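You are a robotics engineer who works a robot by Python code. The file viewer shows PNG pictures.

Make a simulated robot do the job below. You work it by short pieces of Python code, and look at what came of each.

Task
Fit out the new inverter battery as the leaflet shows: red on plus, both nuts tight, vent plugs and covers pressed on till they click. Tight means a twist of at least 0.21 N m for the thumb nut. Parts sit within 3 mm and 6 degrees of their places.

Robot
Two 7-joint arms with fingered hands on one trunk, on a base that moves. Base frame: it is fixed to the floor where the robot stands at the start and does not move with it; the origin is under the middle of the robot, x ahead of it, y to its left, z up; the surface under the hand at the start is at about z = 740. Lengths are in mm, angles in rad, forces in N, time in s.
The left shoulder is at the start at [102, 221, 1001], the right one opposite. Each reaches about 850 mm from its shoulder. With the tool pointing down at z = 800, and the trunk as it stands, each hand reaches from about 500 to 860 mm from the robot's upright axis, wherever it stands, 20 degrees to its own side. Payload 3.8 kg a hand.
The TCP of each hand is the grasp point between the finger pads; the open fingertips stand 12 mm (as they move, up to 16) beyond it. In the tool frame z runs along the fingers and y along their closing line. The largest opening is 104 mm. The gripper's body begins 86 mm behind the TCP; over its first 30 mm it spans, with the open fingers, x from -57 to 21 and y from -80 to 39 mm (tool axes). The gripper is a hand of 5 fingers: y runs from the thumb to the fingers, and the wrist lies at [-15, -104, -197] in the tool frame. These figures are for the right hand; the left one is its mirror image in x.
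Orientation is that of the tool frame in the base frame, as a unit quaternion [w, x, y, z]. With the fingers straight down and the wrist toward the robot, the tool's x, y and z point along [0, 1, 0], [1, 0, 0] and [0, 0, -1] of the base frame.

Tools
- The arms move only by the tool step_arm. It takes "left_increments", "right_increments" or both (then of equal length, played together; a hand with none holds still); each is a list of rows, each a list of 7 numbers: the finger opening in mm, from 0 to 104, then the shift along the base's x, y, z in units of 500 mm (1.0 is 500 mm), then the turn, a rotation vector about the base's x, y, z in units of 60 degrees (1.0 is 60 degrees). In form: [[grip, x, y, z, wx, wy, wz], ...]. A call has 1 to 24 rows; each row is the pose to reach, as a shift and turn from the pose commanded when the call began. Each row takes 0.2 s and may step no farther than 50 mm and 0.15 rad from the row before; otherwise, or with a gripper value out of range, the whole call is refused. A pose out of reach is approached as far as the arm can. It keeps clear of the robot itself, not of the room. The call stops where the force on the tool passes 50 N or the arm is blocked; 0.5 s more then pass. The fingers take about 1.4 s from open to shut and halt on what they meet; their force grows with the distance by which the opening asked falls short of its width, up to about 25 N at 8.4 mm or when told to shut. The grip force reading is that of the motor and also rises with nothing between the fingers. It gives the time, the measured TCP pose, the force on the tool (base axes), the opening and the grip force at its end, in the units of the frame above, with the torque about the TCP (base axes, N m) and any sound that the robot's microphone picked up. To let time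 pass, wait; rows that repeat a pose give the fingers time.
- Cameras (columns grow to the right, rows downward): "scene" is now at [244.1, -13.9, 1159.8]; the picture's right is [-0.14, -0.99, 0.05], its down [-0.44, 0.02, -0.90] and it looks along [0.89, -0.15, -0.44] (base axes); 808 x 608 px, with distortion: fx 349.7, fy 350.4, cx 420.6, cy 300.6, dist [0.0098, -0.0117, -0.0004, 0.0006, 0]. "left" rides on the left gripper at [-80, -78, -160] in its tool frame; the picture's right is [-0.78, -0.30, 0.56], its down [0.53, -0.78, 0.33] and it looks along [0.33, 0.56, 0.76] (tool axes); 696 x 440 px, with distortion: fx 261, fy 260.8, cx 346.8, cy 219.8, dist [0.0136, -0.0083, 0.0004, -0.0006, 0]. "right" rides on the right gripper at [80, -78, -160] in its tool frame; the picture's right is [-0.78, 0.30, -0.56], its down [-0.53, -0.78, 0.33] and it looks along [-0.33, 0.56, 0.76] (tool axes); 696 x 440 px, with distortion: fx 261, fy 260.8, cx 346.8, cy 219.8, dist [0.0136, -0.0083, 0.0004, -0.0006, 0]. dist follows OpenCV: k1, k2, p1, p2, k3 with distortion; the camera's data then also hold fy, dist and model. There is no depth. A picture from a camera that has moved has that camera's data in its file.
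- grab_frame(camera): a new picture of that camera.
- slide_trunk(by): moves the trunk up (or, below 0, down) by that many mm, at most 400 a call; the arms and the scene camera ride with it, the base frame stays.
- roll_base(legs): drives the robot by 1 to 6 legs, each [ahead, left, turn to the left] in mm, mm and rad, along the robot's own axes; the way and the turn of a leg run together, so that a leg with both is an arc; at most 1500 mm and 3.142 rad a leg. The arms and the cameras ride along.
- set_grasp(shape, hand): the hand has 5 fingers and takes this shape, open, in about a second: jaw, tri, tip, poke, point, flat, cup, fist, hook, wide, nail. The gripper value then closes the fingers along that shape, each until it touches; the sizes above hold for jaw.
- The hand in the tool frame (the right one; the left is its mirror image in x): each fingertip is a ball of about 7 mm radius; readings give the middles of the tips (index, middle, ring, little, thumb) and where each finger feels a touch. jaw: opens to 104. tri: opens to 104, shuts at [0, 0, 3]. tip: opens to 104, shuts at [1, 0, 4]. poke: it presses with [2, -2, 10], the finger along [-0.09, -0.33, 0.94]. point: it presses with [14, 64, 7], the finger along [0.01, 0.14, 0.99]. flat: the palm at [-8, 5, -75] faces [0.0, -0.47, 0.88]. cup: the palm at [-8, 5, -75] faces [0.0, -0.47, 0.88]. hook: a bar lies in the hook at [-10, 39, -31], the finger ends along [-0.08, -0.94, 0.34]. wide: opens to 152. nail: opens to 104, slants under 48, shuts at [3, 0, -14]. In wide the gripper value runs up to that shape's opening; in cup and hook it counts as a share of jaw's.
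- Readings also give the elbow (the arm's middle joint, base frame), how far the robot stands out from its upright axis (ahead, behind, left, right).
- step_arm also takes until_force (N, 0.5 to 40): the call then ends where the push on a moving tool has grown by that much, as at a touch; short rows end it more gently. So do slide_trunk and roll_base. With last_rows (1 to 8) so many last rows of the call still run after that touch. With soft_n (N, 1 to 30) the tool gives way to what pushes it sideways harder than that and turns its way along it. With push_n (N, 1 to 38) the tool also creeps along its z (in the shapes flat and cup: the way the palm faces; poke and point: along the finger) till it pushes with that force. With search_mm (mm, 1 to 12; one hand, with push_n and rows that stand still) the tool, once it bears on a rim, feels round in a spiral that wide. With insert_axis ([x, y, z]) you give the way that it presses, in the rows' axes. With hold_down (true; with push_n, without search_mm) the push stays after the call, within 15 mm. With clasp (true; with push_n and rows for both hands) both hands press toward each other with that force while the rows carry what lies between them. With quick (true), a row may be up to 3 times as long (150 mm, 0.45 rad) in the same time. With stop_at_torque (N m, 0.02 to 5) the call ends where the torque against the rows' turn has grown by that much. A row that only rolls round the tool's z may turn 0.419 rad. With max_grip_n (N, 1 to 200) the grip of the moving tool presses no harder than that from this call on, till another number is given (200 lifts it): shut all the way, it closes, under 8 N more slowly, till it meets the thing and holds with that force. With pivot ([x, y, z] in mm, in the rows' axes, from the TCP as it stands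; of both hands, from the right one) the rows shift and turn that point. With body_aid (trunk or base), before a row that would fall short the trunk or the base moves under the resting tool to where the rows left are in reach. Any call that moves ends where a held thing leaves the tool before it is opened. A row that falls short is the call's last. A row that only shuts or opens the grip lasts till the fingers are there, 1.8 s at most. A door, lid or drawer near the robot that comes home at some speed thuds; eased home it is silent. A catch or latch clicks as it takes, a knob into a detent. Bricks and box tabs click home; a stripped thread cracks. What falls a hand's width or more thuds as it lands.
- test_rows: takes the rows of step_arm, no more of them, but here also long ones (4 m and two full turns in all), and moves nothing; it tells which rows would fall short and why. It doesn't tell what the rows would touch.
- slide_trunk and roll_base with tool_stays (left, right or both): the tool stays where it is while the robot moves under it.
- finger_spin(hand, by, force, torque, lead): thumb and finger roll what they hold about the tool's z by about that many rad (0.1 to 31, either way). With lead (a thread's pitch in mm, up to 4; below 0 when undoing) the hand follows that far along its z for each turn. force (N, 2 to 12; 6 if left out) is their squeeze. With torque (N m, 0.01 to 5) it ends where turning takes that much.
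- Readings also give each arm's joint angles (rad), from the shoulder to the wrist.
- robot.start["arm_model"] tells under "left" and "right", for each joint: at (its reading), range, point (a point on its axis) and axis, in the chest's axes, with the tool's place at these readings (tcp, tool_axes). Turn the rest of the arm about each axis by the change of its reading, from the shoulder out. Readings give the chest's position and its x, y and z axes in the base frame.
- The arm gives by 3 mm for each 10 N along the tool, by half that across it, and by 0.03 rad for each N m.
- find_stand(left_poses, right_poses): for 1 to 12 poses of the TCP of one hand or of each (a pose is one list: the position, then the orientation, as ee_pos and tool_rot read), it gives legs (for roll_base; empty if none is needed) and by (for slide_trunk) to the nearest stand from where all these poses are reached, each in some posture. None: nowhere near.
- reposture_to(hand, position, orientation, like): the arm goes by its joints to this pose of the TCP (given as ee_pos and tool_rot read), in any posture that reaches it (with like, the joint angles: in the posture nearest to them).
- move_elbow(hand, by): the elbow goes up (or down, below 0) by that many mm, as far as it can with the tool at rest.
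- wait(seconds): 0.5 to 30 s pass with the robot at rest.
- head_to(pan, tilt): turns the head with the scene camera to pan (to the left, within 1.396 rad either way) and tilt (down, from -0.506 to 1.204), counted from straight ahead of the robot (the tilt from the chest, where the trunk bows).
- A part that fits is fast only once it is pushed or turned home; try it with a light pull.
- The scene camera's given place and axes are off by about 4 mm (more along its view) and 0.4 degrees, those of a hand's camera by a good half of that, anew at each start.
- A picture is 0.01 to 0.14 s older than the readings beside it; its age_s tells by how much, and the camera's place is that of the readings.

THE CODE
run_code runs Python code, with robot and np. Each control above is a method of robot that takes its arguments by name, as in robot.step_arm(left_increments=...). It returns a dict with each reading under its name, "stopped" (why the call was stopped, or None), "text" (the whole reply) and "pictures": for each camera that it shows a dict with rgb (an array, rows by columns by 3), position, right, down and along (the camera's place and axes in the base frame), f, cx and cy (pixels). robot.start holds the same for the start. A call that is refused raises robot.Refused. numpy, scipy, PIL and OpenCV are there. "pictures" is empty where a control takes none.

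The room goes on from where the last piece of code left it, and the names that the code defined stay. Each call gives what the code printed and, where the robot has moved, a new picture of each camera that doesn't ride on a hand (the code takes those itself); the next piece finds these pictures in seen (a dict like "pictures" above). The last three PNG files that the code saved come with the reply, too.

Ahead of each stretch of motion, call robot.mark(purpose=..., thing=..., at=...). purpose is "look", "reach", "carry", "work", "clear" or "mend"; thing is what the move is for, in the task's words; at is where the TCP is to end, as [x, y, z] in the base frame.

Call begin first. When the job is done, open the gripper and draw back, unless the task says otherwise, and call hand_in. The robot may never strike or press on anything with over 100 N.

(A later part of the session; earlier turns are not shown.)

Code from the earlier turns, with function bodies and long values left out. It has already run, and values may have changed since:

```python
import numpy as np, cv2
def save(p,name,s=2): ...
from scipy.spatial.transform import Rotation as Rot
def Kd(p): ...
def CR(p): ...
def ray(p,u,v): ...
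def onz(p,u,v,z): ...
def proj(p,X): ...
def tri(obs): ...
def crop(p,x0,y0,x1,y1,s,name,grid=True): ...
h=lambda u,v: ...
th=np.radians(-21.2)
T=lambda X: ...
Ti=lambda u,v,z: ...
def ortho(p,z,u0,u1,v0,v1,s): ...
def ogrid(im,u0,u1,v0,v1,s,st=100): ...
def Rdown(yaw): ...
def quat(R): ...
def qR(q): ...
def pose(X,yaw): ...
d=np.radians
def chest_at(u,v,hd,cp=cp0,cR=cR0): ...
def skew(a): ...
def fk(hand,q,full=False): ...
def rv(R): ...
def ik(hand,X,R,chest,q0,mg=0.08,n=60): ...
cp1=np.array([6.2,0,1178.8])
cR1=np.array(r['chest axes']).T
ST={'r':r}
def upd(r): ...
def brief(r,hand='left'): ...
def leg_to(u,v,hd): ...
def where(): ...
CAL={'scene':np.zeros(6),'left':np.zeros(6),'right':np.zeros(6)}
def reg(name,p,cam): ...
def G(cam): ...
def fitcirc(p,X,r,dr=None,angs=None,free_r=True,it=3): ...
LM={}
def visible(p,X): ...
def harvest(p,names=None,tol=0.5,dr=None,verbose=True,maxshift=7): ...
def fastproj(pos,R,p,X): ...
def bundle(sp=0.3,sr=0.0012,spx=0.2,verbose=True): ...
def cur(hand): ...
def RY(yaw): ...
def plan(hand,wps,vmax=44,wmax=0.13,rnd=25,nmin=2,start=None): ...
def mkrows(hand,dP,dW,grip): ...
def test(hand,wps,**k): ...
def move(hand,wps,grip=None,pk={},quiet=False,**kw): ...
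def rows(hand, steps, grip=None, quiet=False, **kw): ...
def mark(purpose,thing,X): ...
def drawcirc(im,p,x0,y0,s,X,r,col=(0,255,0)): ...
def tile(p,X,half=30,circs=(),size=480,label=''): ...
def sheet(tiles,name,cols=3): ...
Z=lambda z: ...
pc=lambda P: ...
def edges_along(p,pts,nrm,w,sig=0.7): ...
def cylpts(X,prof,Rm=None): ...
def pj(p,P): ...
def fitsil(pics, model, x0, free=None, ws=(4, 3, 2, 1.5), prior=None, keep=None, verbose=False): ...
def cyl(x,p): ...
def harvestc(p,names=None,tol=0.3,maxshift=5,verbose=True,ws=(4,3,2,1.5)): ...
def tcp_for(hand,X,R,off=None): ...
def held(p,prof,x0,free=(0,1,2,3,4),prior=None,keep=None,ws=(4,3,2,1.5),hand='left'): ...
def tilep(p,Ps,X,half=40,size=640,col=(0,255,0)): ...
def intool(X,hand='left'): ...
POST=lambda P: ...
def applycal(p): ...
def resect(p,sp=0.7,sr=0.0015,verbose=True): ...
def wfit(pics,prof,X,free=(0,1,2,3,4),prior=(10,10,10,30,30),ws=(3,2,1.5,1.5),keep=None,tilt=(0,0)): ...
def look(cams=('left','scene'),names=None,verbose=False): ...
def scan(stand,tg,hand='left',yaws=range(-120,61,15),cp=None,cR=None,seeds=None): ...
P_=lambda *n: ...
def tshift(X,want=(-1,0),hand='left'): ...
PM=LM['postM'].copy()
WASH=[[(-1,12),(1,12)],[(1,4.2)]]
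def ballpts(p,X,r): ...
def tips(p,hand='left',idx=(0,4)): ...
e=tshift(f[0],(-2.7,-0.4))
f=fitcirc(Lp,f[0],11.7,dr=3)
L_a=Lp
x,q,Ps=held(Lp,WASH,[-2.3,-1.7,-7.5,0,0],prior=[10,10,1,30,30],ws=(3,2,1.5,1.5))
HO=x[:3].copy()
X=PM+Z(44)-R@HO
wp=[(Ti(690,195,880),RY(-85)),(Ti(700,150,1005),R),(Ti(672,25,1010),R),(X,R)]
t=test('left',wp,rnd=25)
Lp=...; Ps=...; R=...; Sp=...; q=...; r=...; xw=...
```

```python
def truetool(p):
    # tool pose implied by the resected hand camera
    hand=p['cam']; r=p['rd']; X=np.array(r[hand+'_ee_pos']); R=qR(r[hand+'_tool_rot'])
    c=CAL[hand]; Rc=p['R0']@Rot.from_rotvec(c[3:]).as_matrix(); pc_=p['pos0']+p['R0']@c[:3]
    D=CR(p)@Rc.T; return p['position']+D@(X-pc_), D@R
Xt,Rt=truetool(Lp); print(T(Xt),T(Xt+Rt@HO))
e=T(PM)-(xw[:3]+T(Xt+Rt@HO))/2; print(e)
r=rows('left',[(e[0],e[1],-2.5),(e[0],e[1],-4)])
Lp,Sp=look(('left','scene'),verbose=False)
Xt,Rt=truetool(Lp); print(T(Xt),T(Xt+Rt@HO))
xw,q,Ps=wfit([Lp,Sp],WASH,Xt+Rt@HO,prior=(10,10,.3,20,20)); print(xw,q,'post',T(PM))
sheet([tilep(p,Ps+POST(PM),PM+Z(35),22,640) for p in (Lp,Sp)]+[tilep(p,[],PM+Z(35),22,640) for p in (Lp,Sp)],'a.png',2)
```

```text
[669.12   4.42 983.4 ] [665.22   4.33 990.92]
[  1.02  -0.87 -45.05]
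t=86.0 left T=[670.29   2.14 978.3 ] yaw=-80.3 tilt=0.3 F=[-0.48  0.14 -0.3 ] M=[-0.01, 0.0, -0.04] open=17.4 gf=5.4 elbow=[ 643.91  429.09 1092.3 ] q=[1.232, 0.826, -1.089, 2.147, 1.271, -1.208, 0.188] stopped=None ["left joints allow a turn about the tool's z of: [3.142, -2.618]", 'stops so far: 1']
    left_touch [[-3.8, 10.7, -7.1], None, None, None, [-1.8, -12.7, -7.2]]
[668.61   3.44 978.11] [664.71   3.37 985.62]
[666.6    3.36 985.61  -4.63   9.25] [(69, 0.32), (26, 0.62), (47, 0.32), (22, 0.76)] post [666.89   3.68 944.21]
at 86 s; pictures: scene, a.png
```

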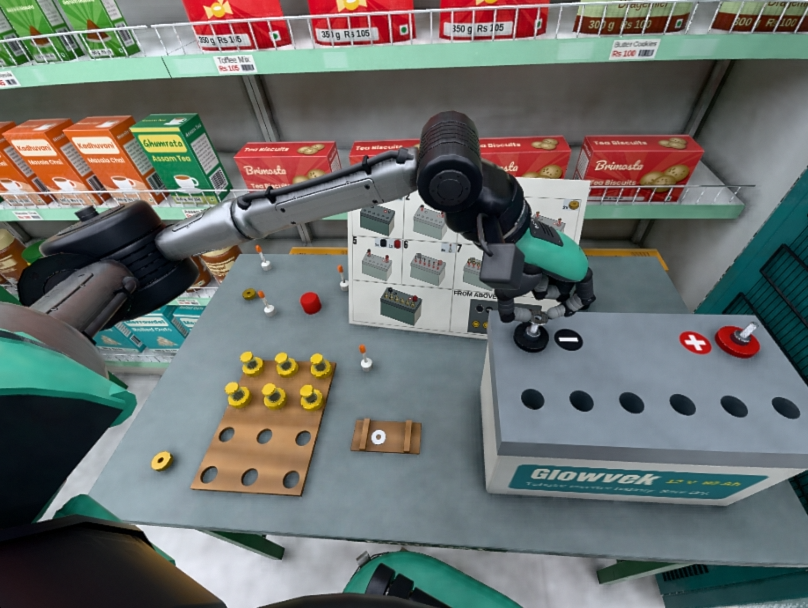

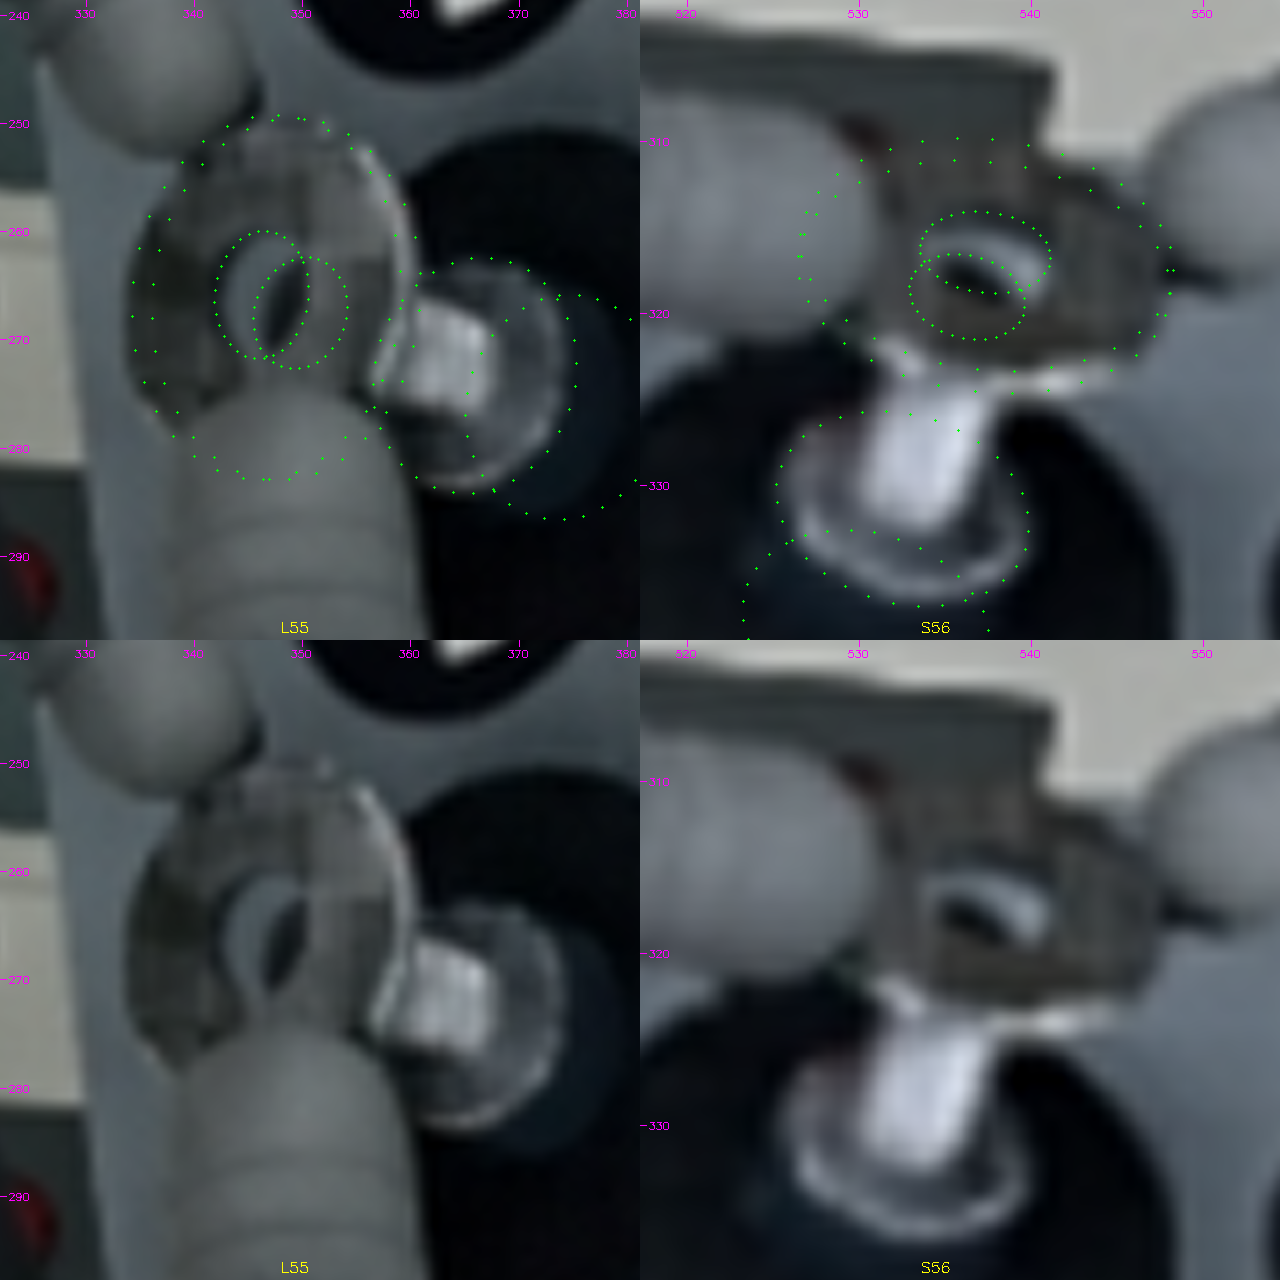

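```python
Xh,er=tri([(Lp,346.4,266.3),(Sp,537.6,317.3)]); print(T(Xh),er)
e=(T(PM)-T(Xh))*0.6; print(e)
r=rows('left',[(e[0],e[1],-1.2*i) for i in range(1,8)],until_force=2.0)
Lp,Sp=look(('left','scene'),verbose=False)
Xt,Rt=truetool(Lp); print(T(Xt),T(Xt+Rt@HO))
sheet([tilep(p,[],PM+Z(35),22,640) for p in (Lp,Sp)],'a.png',2)
```

```text
[669.74   1.67 981.45] [array([-0.1, -0.1]), array([-0.,  0.])]
[ -1.71   1.21 -22.34]
t=87.7 left T=[667.65   2.3  973.5 ] yaw=-80.3 tilt=0.3 F=[ 0.35 -0.62  0.2 ] M=[-0.01, 0.0, 0.01] open=17.1 gf=5.0 elbow=[ 639.01  427.62 1089.8 ] q=[1.222, 0.831, -1.093, 2.154, 1.258, -1.201, 0.192] stopped=stopped in row 6 (left hand): the force on the tool changed by as much as was asked; the commanded pose now lies on the row's line, as far along as the tool got ["left joints allow a turn about the tool's z of: [3.142, -2.618]", 'stops so far: 1', "stopped in row 6 (left hand): the force on the tool changed by as much as was asked; the commanded pose now lies on the row's line, as far along as the tool got"]
    left_touch [[-4.0, 10.7, -8.5], None, None, None, [0.1, -12.8, -8.5]]
[666.99   2.82 973.13] [663.08   2.75 980.64]
at 88 s; pictures: scene, a.png
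```

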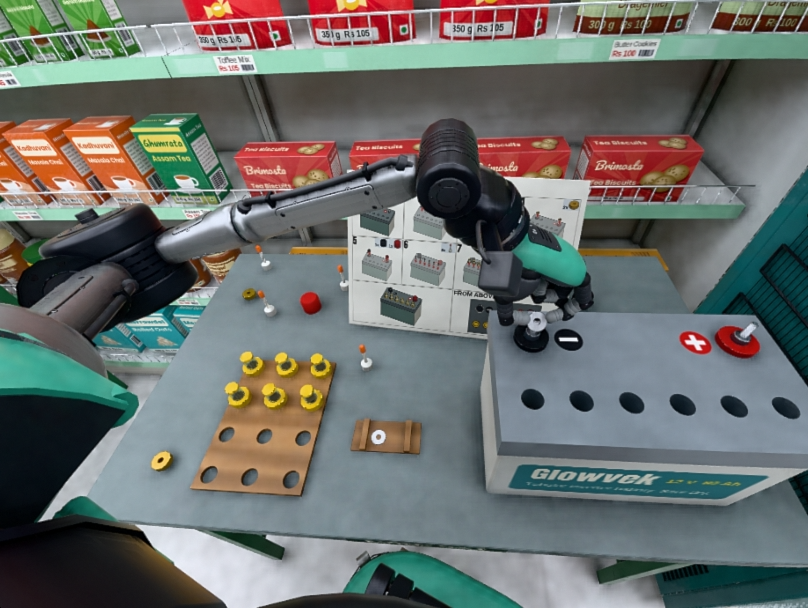

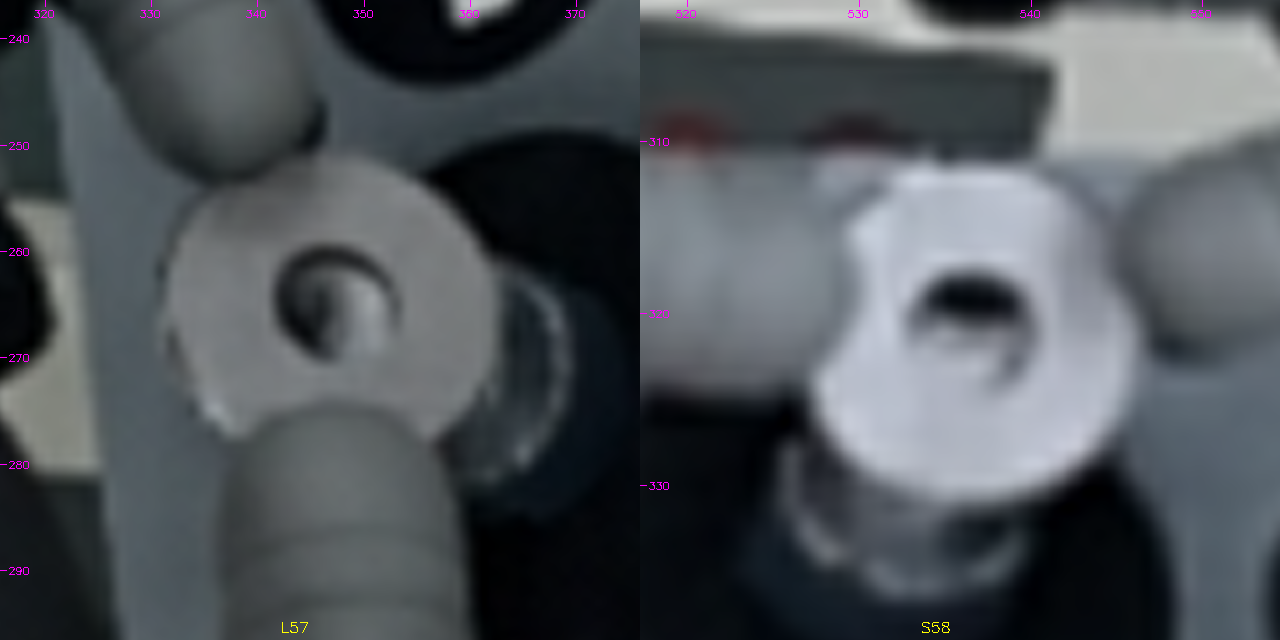

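```python
for z in (0.3,2):
    xw,q,Ps=wfit([Lp,Sp],WASH,Ti(663.5,3,980.6),prior=(10,10,z,60,60),tilt=(0,-35),ws=(3,2,1.5,1.5,1)); print(xw,q,'post',T(PM))
STUD=lambda P:[cylpts(P,[(37.5,3.4),(14,3.4)])]
sheet([tilep(p,Ps+STUD(PM),PM+Z(35),22,640) for p in (Lp,Sp)],'a.png',2)
for p in P_('L22','S23','L36','S37'):
    pass
xs,q=fitsil(P_('L22','S23','S24','S26'),lambda x,p:[cylpts(Ti(x[0],x[1],0),[(964,x[3]),(x[2],x[3])])],[666.9,3.7,981.7,3.5],ws=(1.5,1.5,1),keep=lambda p,m,pts,P3:P3[:,2]>966); print(xs,q)
sheet([tilep(p,[cylpts(Ti(xs[0],xs[1],0),[(958.2,xs[3]),(xs[2],xs[3])])],PM+Z(25),22,480) for p in P_('L22','S23','S24')],'b.png')
```

```text
[666.81   2.36 977.67  17.97 -38.58] [(66, 0.26), (22, 0.32), (48, 0.35), (21, 0.15)] post [666.89   3.68 944.21]
[666.82   2.35 977.65  17.96 -38.57] [(66, 0.25), (22, 0.31), (48, 0.36), (21, 0.15)] post [666.89   3.68 944.21]
[666.87   3.64 980.91   3.83] [(27, 0.16), (20, 0.18), (21, 0.12), (21, 0.12)]
at 88 s; pictures: a.png, b.png
```

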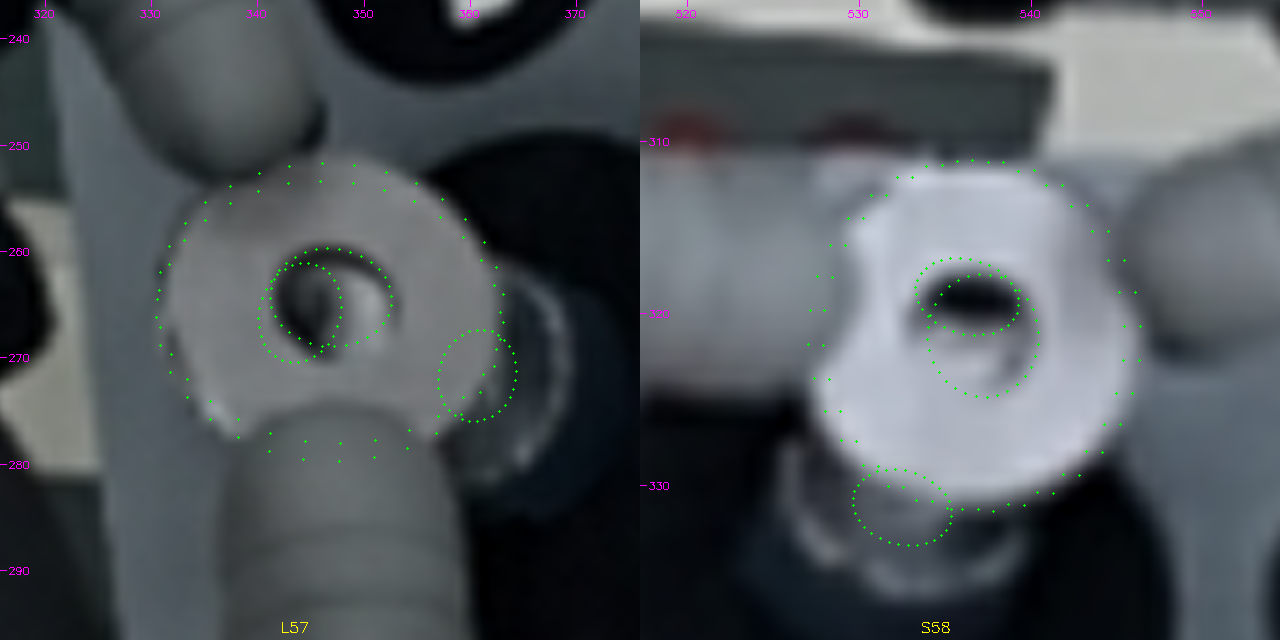

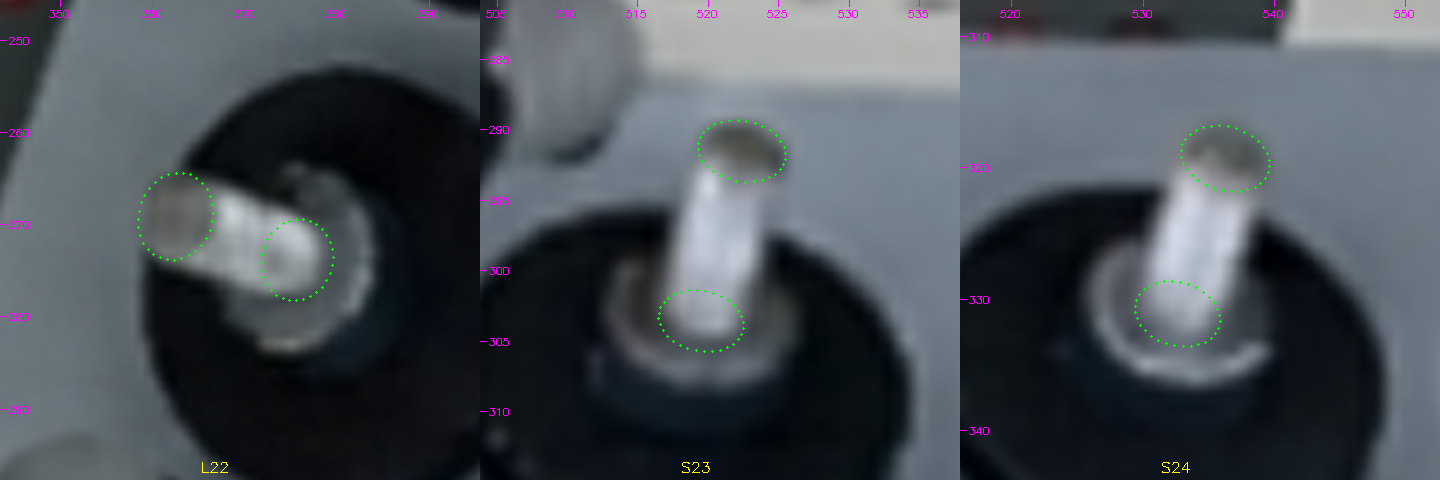

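```python
for z in (979.5,980.5,981.5): print(T(onz(Lp,347.5,265.0,z)),T(onz(Sp,536.7,321.3,z)))
mark("mend","washer",cur('left')[0])
r=rows('left',[(1,0.3,0.3),(2,0.6,0.4),(2.8,0.8,0.3)])
Lp,Sp=look(('left','scene'),verbose=False)
Xt,Rt=truetool(Lp); print(T(Xt),T(Xt+Rt@HO))
sheet([tilep(p,[],PM+Z(35),22,640) for p in (Lp,Sp)],'a.png',2)
```

```text
[665.12   3.23 979.5 ] [665.26   3.03 979.5 ]
[664.52   3.65 980.5 ] [664.43   3.35 980.5 ]
[663.93   4.06 981.5 ] [663.61   3.68 981.5 ]
t=88.6 left T=[671.79   3.79 974.9 ] yaw=-80.3 tilt=0.3 F=[-0.37 -2.08 -0.2 ] M=[0.0, -0.02, 0.01] open=17.1 gf=4.5 elbow=[ 640.1   427.29 1091.2 ] q=[1.222, 0.834, -1.089, 2.15, 1.267, -1.201, 0.183] stopped=None ["left joints allow a turn about the tool's z of: [3.142, -2.618]", 'stops so far: 1']
    left_touch [[-1.7, 10.8, -7.5], None, None, None, [-0.9, -12.1, -7.7]]
[670.55   4.61 976.02] [666.64   4.55 983.52]
at 89 s; pictures: scene, a.png
```

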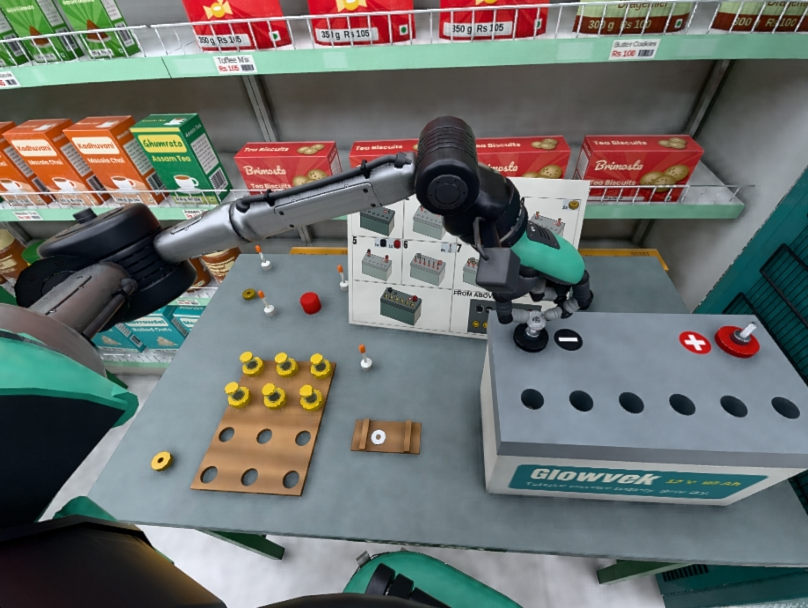

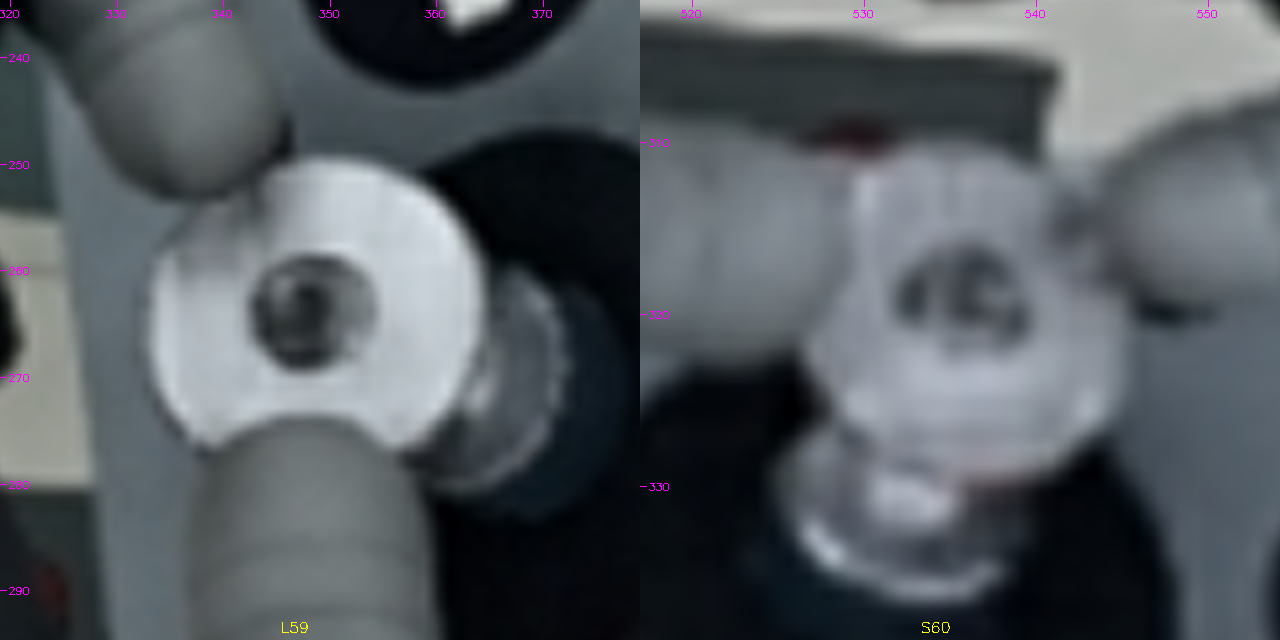

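```python
for z in (981,982,983,984): print(T(onz(Lp,348.5,263.8,z)),T(onz(Sp,535.8,319.2,z)))
WASH=[[(-1,11.7),(1,11.7)],[(1,4.2)]]
xw,q,Ps=wfit([Lp,Sp],WASH,Ti(666,4,982),prior=(10,10,1,60,60),tilt=(0,-35),ws=(3,2,1.5,1.5,1)); print(xw,q,'post',T(PM))
STUD=lambda P:[cylpts(P,[(36.7,3.8),(14,3.8)])]
sheet([tilep(p,Ps+STUD(PM),PM+Z(35),22,640) for p in (Lp,Sp)],'a.png',2)
```

```text
[666.16   3.68 981.  ] [667.11   3.68 981.  ]
[665.58   4.1  982.  ] [666.28   4.01 982.  ]
[664.99   4.52 983.  ] [665.45   4.33 983.  ]
[664.4    4.94 984.  ] [664.61   4.65 984.  ]
[666.29   3.95 980.94  11.5  -19.27] [(73, 0.24), (28, 0.28), (43, 0.14), (24, 0.21)] post [666.89   3.68 944.21]
at 89 s; pictures: a.png
```

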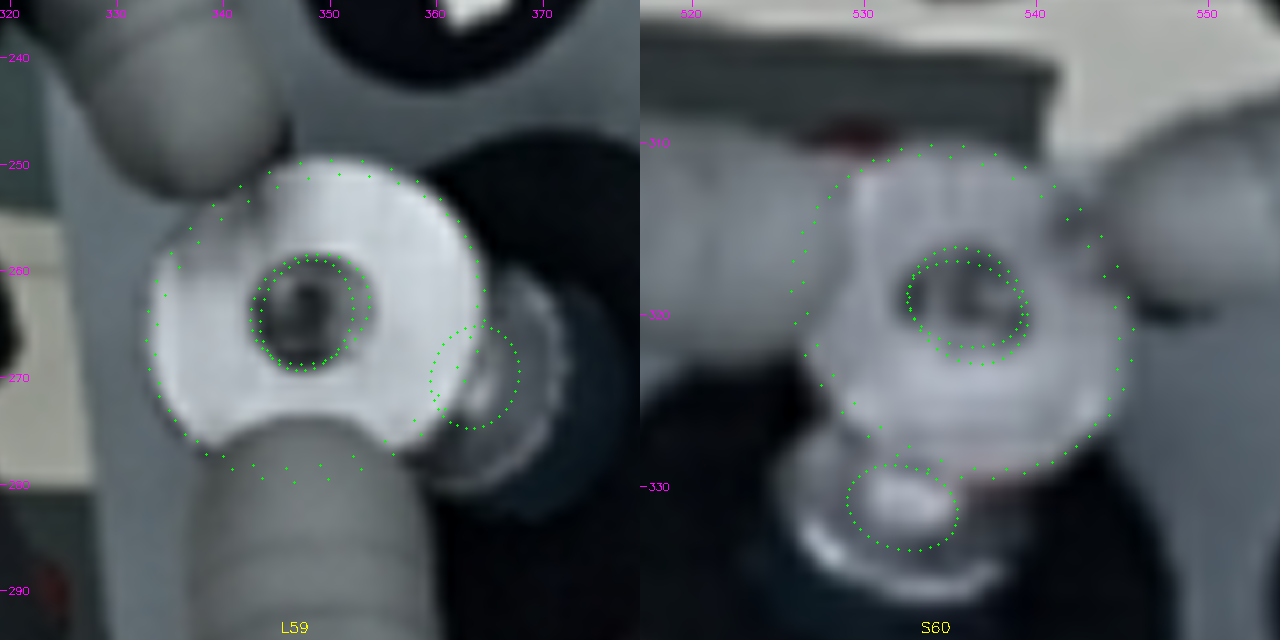

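```python
r=rows('left',[(0.6,-0.8,-0.7),(0.6,-0.8,-1.6),(0.6,-0.8,-2.4),(0.6,-0.8,-3.2)])
Lp,Sp=look(('left','scene'),verbose=False)
Xt,Rt=truetool(Lp); print(T(Xt),T(Xt+Rt@HO))
xw,q,Ps=wfit([Lp,Sp],WASH,Ti(666.6,3.6,978.5),prior=(10,10,1,60,60),tilt=(5,-15),ws=(3,2,1.5,1.5,1)); print(xw,q,'post',T(PM))
sheet([tilep(p,[],PM+Z(35),22,640) for p in (Lp,Sp)],'a.png',2)
```

```text
t=89.6 left T=[671.16   3.76 971.8 ] yaw=-80.3 tilt=0.3 F=[-0.54 -0.53  0.8 ] M=[-0.03, -0.01, 0.02] open=17.0 gf=4.9 elbow=[ 637.52  427.58 1086.9 ] q=[1.216, 0.831, -1.093, 2.143, 1.26, -1.196, 0.178] stopped=None ["left joints allow a turn about the tool's z of: [3.142, -2.618]", 'stops so far: 1']
    left_touch [[-0.9, 9.0, -7.4], None, None, None, [-0.4, -12.2, -7.7]]
[671.73   3.79 972.65] [667.81   3.74 980.16]
[667.53   3.16 978.32   8.78 -11.23] [(66, 0.21), (24, 0.32), (41, 0.32), (20, 0.3)] post [666.89   3.68 944.21]
at 90 s; pictures: scene, a.png
```

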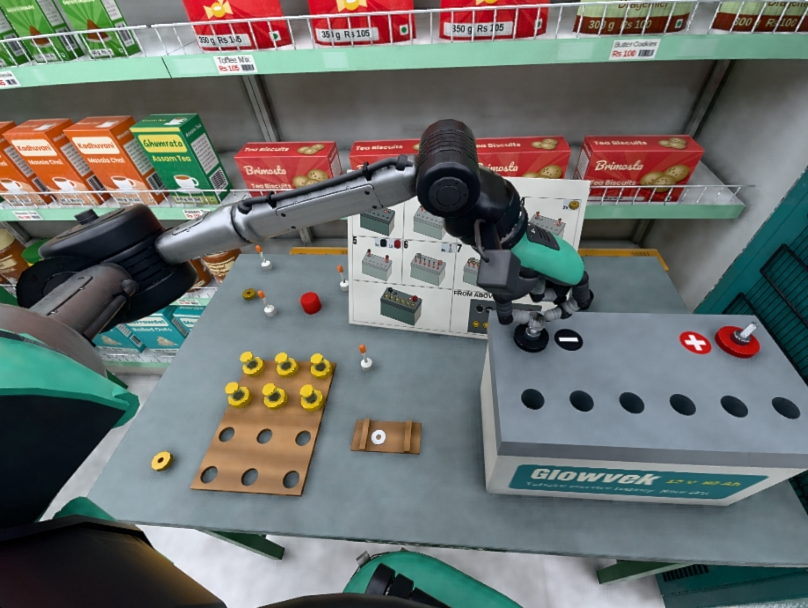

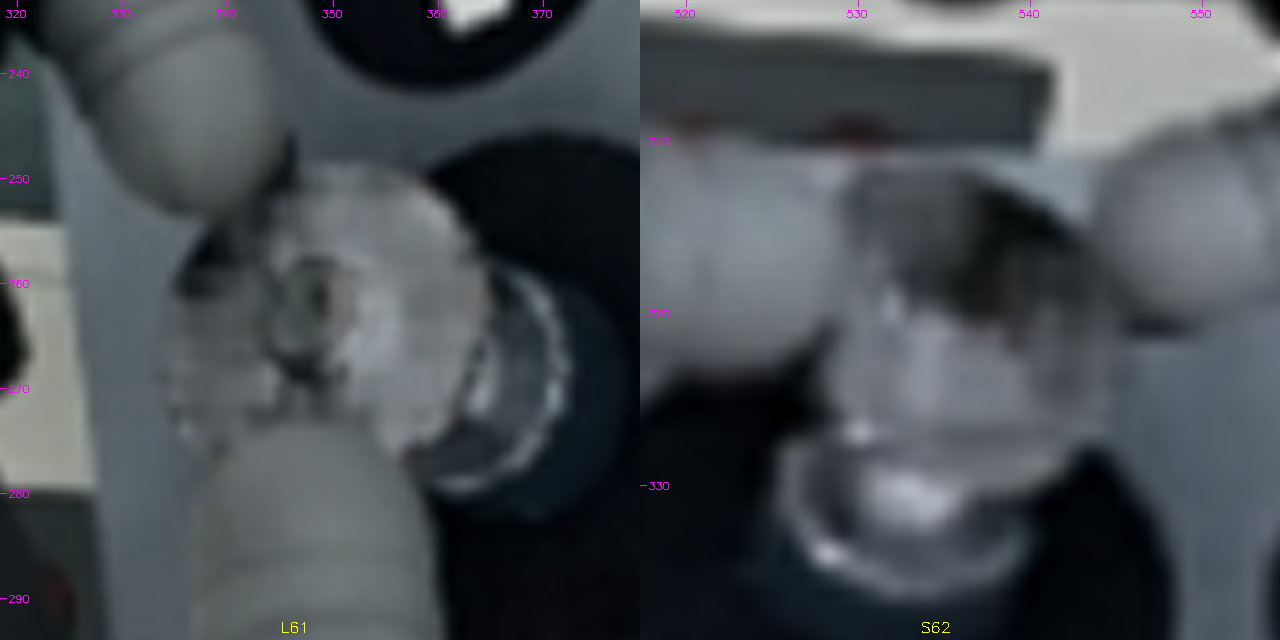

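```python
mark("carry","washer",cur('left')[0]-Z(19))
r=rows('left',[(-0.4,0,-2.5*i) for i in range(1,9)],until_force=4)
Lp,Sp=look(('left','scene'),verbose=False)
Xt,Rt=truetool(Lp); print(T(Xt),T(Xt+Rt@HO))
sheet([tilep(p,[],PM+Z(20),28,640) for p in (Lp,Sp)],'a.png',2)
```

```text
t=91.9 left T=[671.19   4.52 954.5 ] yaw=-80.3 tilt=0.2 F=[ 0.31 -1.92  0.1 ] M=[0.01, -0.01, 0.02] open=17.1 gf=4.6 elbow=[ 634.95  432.27 1081.4 ] q=[1.182, 0.84, -1.11, 2.145, 1.225, -1.164, 0.173] stopped=stopped in row 8 (left hand): the force on the tool changed by as much as was asked; the commanded pose now lies on the row's line, as far along as the tool got ["left joints allow a turn about the tool's z of: [3.142, -2.618]", 'stops so far: 1', "stopped in row 8 (left hand): the force on the tool changed by as much as was asked; the commanded pose now lies on the row's line, as far along as the tool got"]
    left_touch [[-1.1, 10.0, -7.8], None, None, None, [-2.9, -11.7, -9.2]]
[671.03   5.9  954.35] [667.12   5.81 961.86]
at 92 s; pictures: scene, a.png
```

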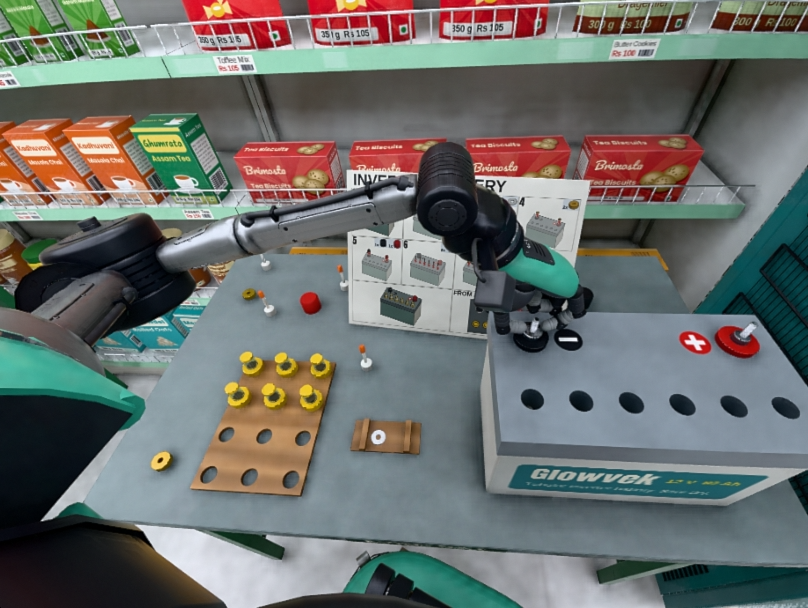

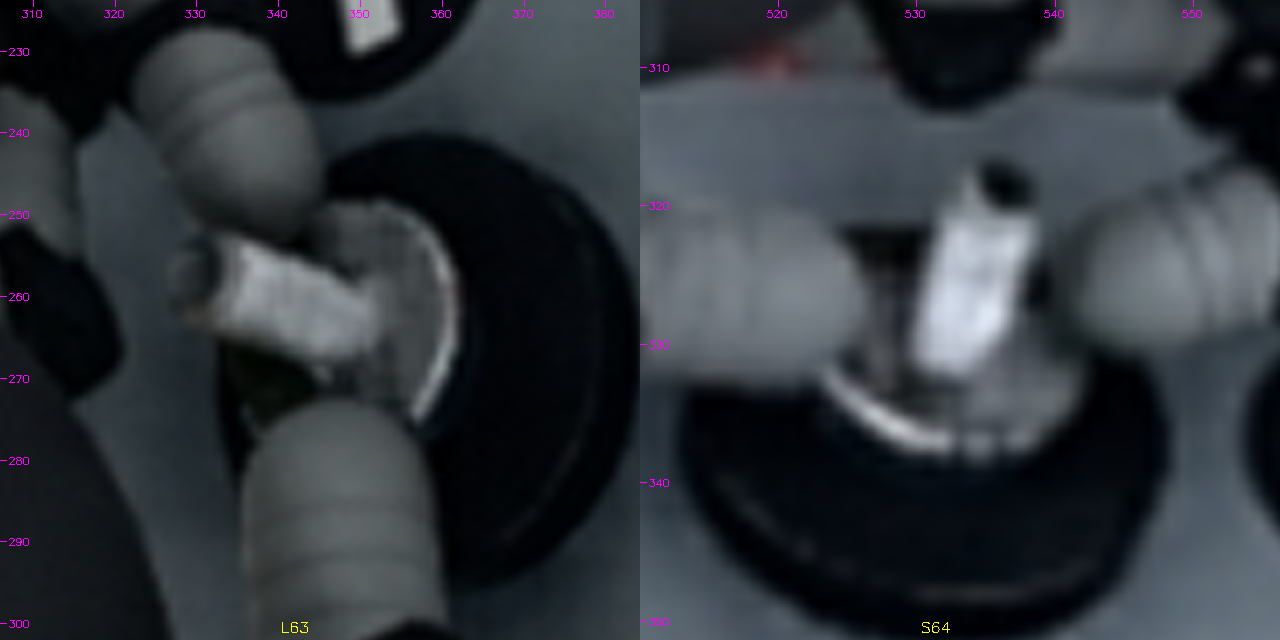

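```python
mark("clear","washer",cur('left')[0]+Z(45))
r=rows('left',[(0,-1,0)],grip=33,quiet=True)
X0,_=cur('left'); R=RY(0); X=LM['w1']-R@np.array([-2.7,-0.7,0]); X[2]=750
wp=[(X0+Z(48),None),(Ti(690,130,1010),RY(-60)),(Ti(670,215,900),RY(-20)),(X+Z(45),R),(X,R)]
t=test('left',wp+[(X-Z(13),R)],rnd=15)
if 'every row' in t['text']:
    mark("reach","washer",X-Z(13))
    r=move('left',wp,pk=dict(rnd=15)); print(r['left_fingertips'])
    Lp=G('left'); Sp=G('scene')
    f=fitcirc(Lp,LM['w1'],11.7,dr=4); print(T(f[0]),f[1:],intool(f[0]))
    sheet([tilep(p,[cylpts(f[0],[(0,11.7),(0,4.2)])],f[0],45,640) for p in (Lp,Sp)]+[tilep(Sp,[cylpts(PM+Z(15),WASH[0])],PM+Z(20),30,640)],'a.png')
```

```text
test 15 left hand would fall short: row 7, 8, 9, 10, 11, 12, 13, 14, 15 (row 7: joint 4 at its end (1 is at the shoulder); short by 18.0 mm and 0.087 rad; another posture of the arm reaches the last pose; with body_aid the robot looks for a place from which the rows are in reach)
left fingertips at the last pose, as now bent (base frame): [[672.0, -28.0, 749.0], [650.0, -7.0, 783.0], [653.0, 9.0, 792.0], [656.0, 19.0, 798.0], [626.0, -10.0, 751.0]]
at 93 s; pictures: scene
```

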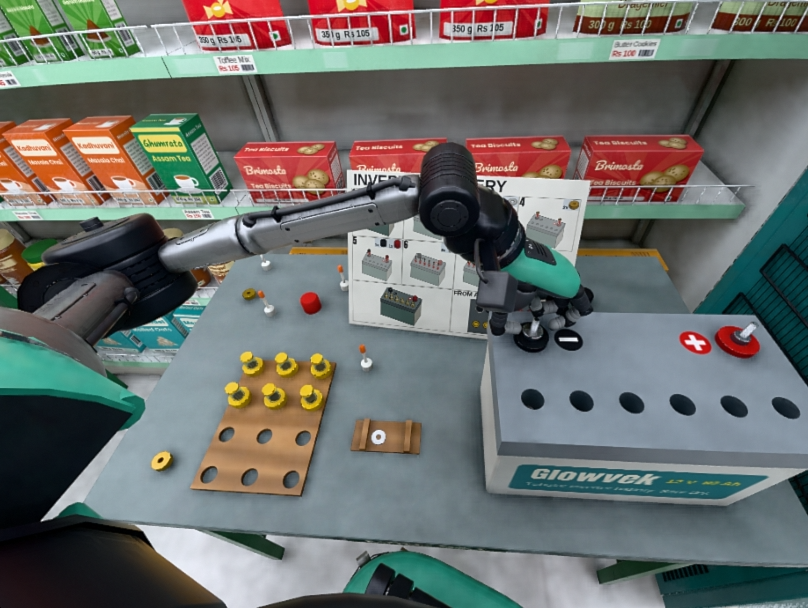

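```python
def chest_now():
    r=ST['r']; return np.array(r['chest position']),np.array(r['chest axes']).T
def simpath(hand,wps,chest=None,start=None,q=None,show=True,**k):
    chest=chest or chest_now(); X0,R0_=start or cur(hand); dP,dW=plan(hand,wps,start=(X0,R0_),**k)
    q=np.array(ST['r'][hand+'_joint angles']) if q is None else q; out=[]
    for a,b in zip(dP,dW):
        q,e,er,pts=ik(hand,X0+a,Rot.from_rotvec(b).as_matrix()@R0_,chest,q,mg=0.03); out.append((q,e,er,pts))
    if show: print('max err %.1f, max q4 %.2f, last q'%(max(o[1] for o in out),max(o[0][3] for o in out)),out[-1][0],'elbow',T(out[-1][3][3]))
    return out
for s in [(215,100,-20),(205,100,-20),(200,80,-15)]:
    ch=chest_at(s[0],s[1],th+d(s[2]),cp1,cR1)
    st=(Ti(620,-15,1002),RY(-80))
    wp=[(Ti(690,120,1005),RY(-65)),(Ti(665,210,860),RY(-20)),(X+Z(35),R),(X-Z(13),R)]
    o=simpath('left',wp,ch,st,rnd=20); print([round(a[0][3],2) for a in o])
    scan(s,{'nut2':(924,559,735),'rcov':(891,406,755),'plus':(666,-237,950),'nut1':(558,555,735)})
```

```text
max err 0.1, max q4 2.47, last q [ 0.58  1.28 -1.37  2.32  0.03 -1.24  1.78] elbow [ 477.7   528.8  1078.04]
[np.float64(2.17), np.float64(2.2), np.float64(2.21), np.float64(2.22), np.float64(2.27), np.float64(2.33), np.float64(2.38), np.float64(2.42), np.float64(2.44), np.float64(2.46), np.float64(2.47), np.float64(2.47), np.float64(2.44), np.float64(2.36), np.float64(2.32)]
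stand (215, 100, -20)
   nut2 [0, 15, 30, 45, 60]
   rcov [-60, -45, -30, -15, 0, 15, 30, 45, 60]
   plus [-120, -105, -90, -75, -60, -45, -30, -15, 0]
   nut1 [-120, -105, -90, -75, -60, -45, -30, -15, 0, 15, 30, 45, 60]
max err 0.1, max q4 2.45, last q [ 0.58  1.28 -1.35  2.3   0.05 -1.23  1.76] elbow [ 469.2   527.84 1077.95]
[np.float64(2.14), np.float64(2.16), np.float64(2.17), np.float64(2.18), np.float64(2.24), np.float64(2.3), np.float64(2.35), np.float64(2.39), np.float64(2.41), np.float64(2.42), np.float64(2.44), np.float64(2.45), np.float64(2.41), np.float64(2.34), np.float64(2.3)]
stand (205, 100, -20)
   nut2 [15, 30, 45, 60]
   rcov [-60, -45, -30, -15, 0, 15, 30, 45, 60]
   plus [-120, -105, -90, -75, -60, -45, -30, -15, 0]
   nut1 [-120, -105, -90, -75, -60, -45, -30, -15, 0, 15, 30, 45, 60]
max err 0.1, max q4 2.39, last q [ 0.59  1.24 -1.31  2.26  0.09 -1.17  1.65] elbow [ 430.61  523.72 1070.44]
[np.float64(2.08), np.float64(2.1), np.float64(2.1), np.float64(2.1), np.float64(2.16), np.float64(2.22), np.float64(2.27), np.float64(2.31), np.float64(2.34), np.float64(2.35), np.float64(2.38), np.float64(2.39), np.float64(2.36), np.float64(2.29), np.float64(2.26)]
stand (200, 80, -15)
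   nut2 []
   rcov [-45, -30, -15, 0, 15, 30, 45, 60]
   plus [-120, -105, -90, -75, -60, -45, -30, -15, 0]
   nut1 [-120, -105, -90, -75, -60, -45, -30, -15, 0, 15, 30, 45, 60]
at 93 s; pictures: none, as the robot has not moved
```

```python
mark("clear","washer",cur('left')[0]+Z(50))
r=rows('left',[(0,0,8),(0,0,30),(0,0,50)],quiet=True)
mark("reach","washer",X-Z(13))
r=upd(robot.roll_base(legs=[leg_to(203,90,-18)])); brief(r); where()
wp=[(Ti(690,125,1005),RY(-65)),(Ti(665,210,860),RY(-20)),(X+Z(35),R),(X,R)]
t=test('left',wp+[(X-Z(13),R)],rnd=20)
if 'every row' in t['text']:
    r=move('left',wp,pk=dict(rnd=20)); print(r['left_fingertips'])
    Lp=G('left'); Sp=G('scene')
    f=fitcirc(Lp,LM['w1'],11.7,dr=4); print(T(f[0]),f[1:],intool(f[0]))
    sheet([tilep(p,[cylpts(f[0],[(0,11.7),(0,4.2)])],f[0],45,480) for p in (Lp,Sp)]+[tilep(Sp,[cylpts(PM+Z(15),WASH[0])],PM+Z(20),30,480)],'a.png')
```

```text
t=96.3 left T=[ 616.37   -7.62 1003.4 ] yaw=-77.3 tilt=0.3 F=[1.14 0.66 0.6 ] M=[-0.04, -0.01, -0.02] open=33.2 gf=0.0 elbow=[ 568.27  413.38 1099.6 ] q=[1.269, 0.813, -1.044, 2.147, 1.319, -1.264, 0.197] stopped=None ['stops so far: 1']
base [208.45  88.36   0.  ] -17.7038342893829 chest [227.4, 6.9, 1178.1] [553.0, 350.0, 488.0, 481.0]
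test 15 every row is in reach
left fingertips at the last pose, as now bent (base frame): [[671.0, -27.0, 751.0], [649.0, -7.0, 785.0], [652.0, 9.0, 793.0], [655.0, 20.0, 800.0], [625.0, -10.0, 753.0]]
t=99.8 left T=[611.55 219.94 752.1 ] yaw=0.0 tilt=0.2 F=[-0.06 -0.13 -0.4 ] M=[0.01, 0.02, -0.04] open=33.2 gf=0.0 elbow=[ 449.92  532.11 1083.7 ] q=[0.583, 1.295, -1.304, 2.328, 0.098, -1.218, 1.698] stopped=None ["left joints allow a turn about the tool's z of: [0.873, -1.571]", 'stops so far: 1']
[[-2.4, 24.3, -12.9], [8.8, -4.6, -46.7], [25.1, -7.8, -55.1], [36.7, -7.2, -61.7], [-2.1, -25.7, -15.6]]
[611.73 217.43 745.27] (np.float64(11.735884307732034), np.float64(0.17776603165675908)) [-2.51  0.2   6.83]
at 100 s; pictures: scene, a.png
```

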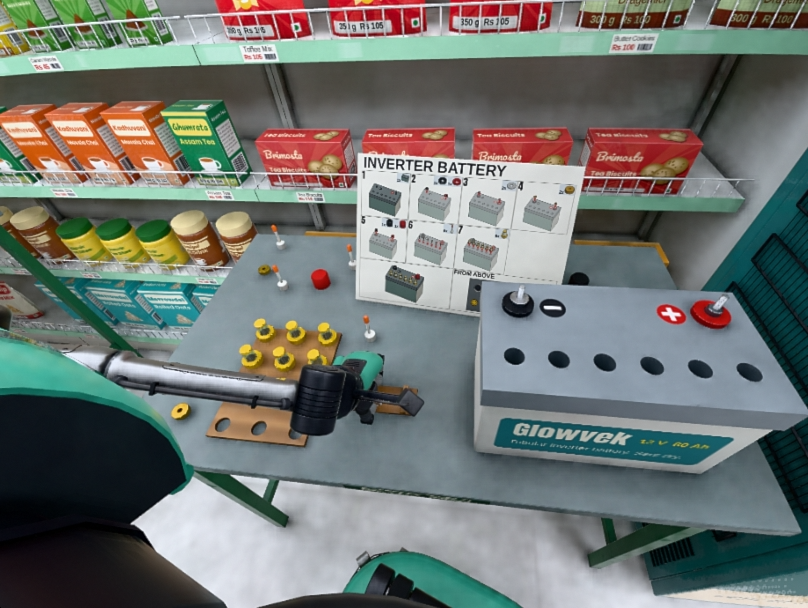

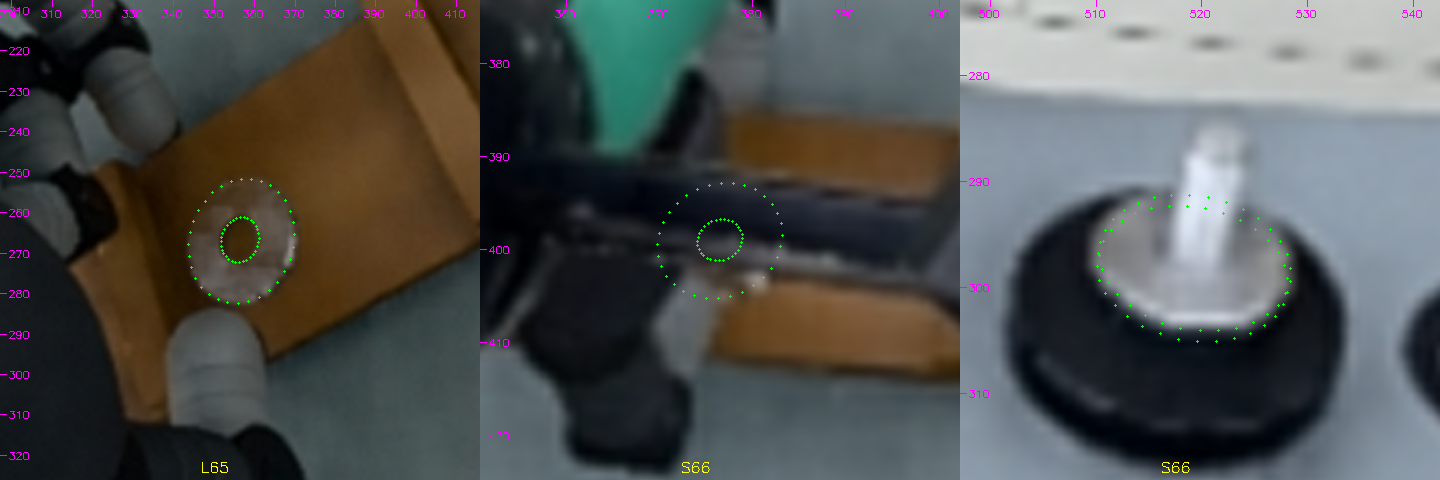

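```python
e=tshift(f[0],(-2.6,-1.0))
r=rows('left',[(e[0],e[1],-6),(e[0],e[1],-10)],grip=29)
r=rows('left',[(0,0,-2)]+[(0,0,-3)]*3,push_n=3)
if r['left_contact_force'][2]<1.5: r=rows('left',[(0,0,0)]*4,push_n=3)
Lp=G('left'); f=fitcirc(Lp,f[0],11.7,dr=3); print(T(f[0]),f[1:],intool(f[0]))
sheet([tilep(Lp,[],f[0],35,640)],'a.png')
```

```text
t=100.7 left T=[613.55 219.21 741.7 ] yaw=0.0 tilt=0.2 F=[-1.17 -0.02  0.3 ] M=[0.02, -0.01, -0.03] open=28.7 gf=0.1 elbow=[ 452.8   530.23 1075.2 ] q=[0.572, 1.274, -1.309, 2.297, 0.08, -1.206, 1.703] stopped=None ["left joints allow a turn about the tool's z of: [0.873, -1.571]", 'stops so far: 1']
t=102.0 left T=[613.23 220.05 737.2 ] yaw=0.0 tilt=0.0 F=[ 0.22 -0.02  3.4 ] M=[-0.04, 0.0, 0.02] open=29.4 gf=0.0 elbow=[ 452.19  527.1  1073.2 ] q=[0.565, 1.265, -1.312, 2.281, 0.068, -1.199, 1.709] stopped=None ["left joints allow a turn about the tool's z of: [0.873, -1.571]", 'stops so far: 1']
    left_touch [[-5.9, 17.3, -7.0], None, None, None, None]
[612.1  213.86 745.27] (np.float64(11.684825759790986), np.float64(0.24615157155972955)) [-6.19 -1.13 -8.07]
at 102 s; pictures: scene, a.png
```

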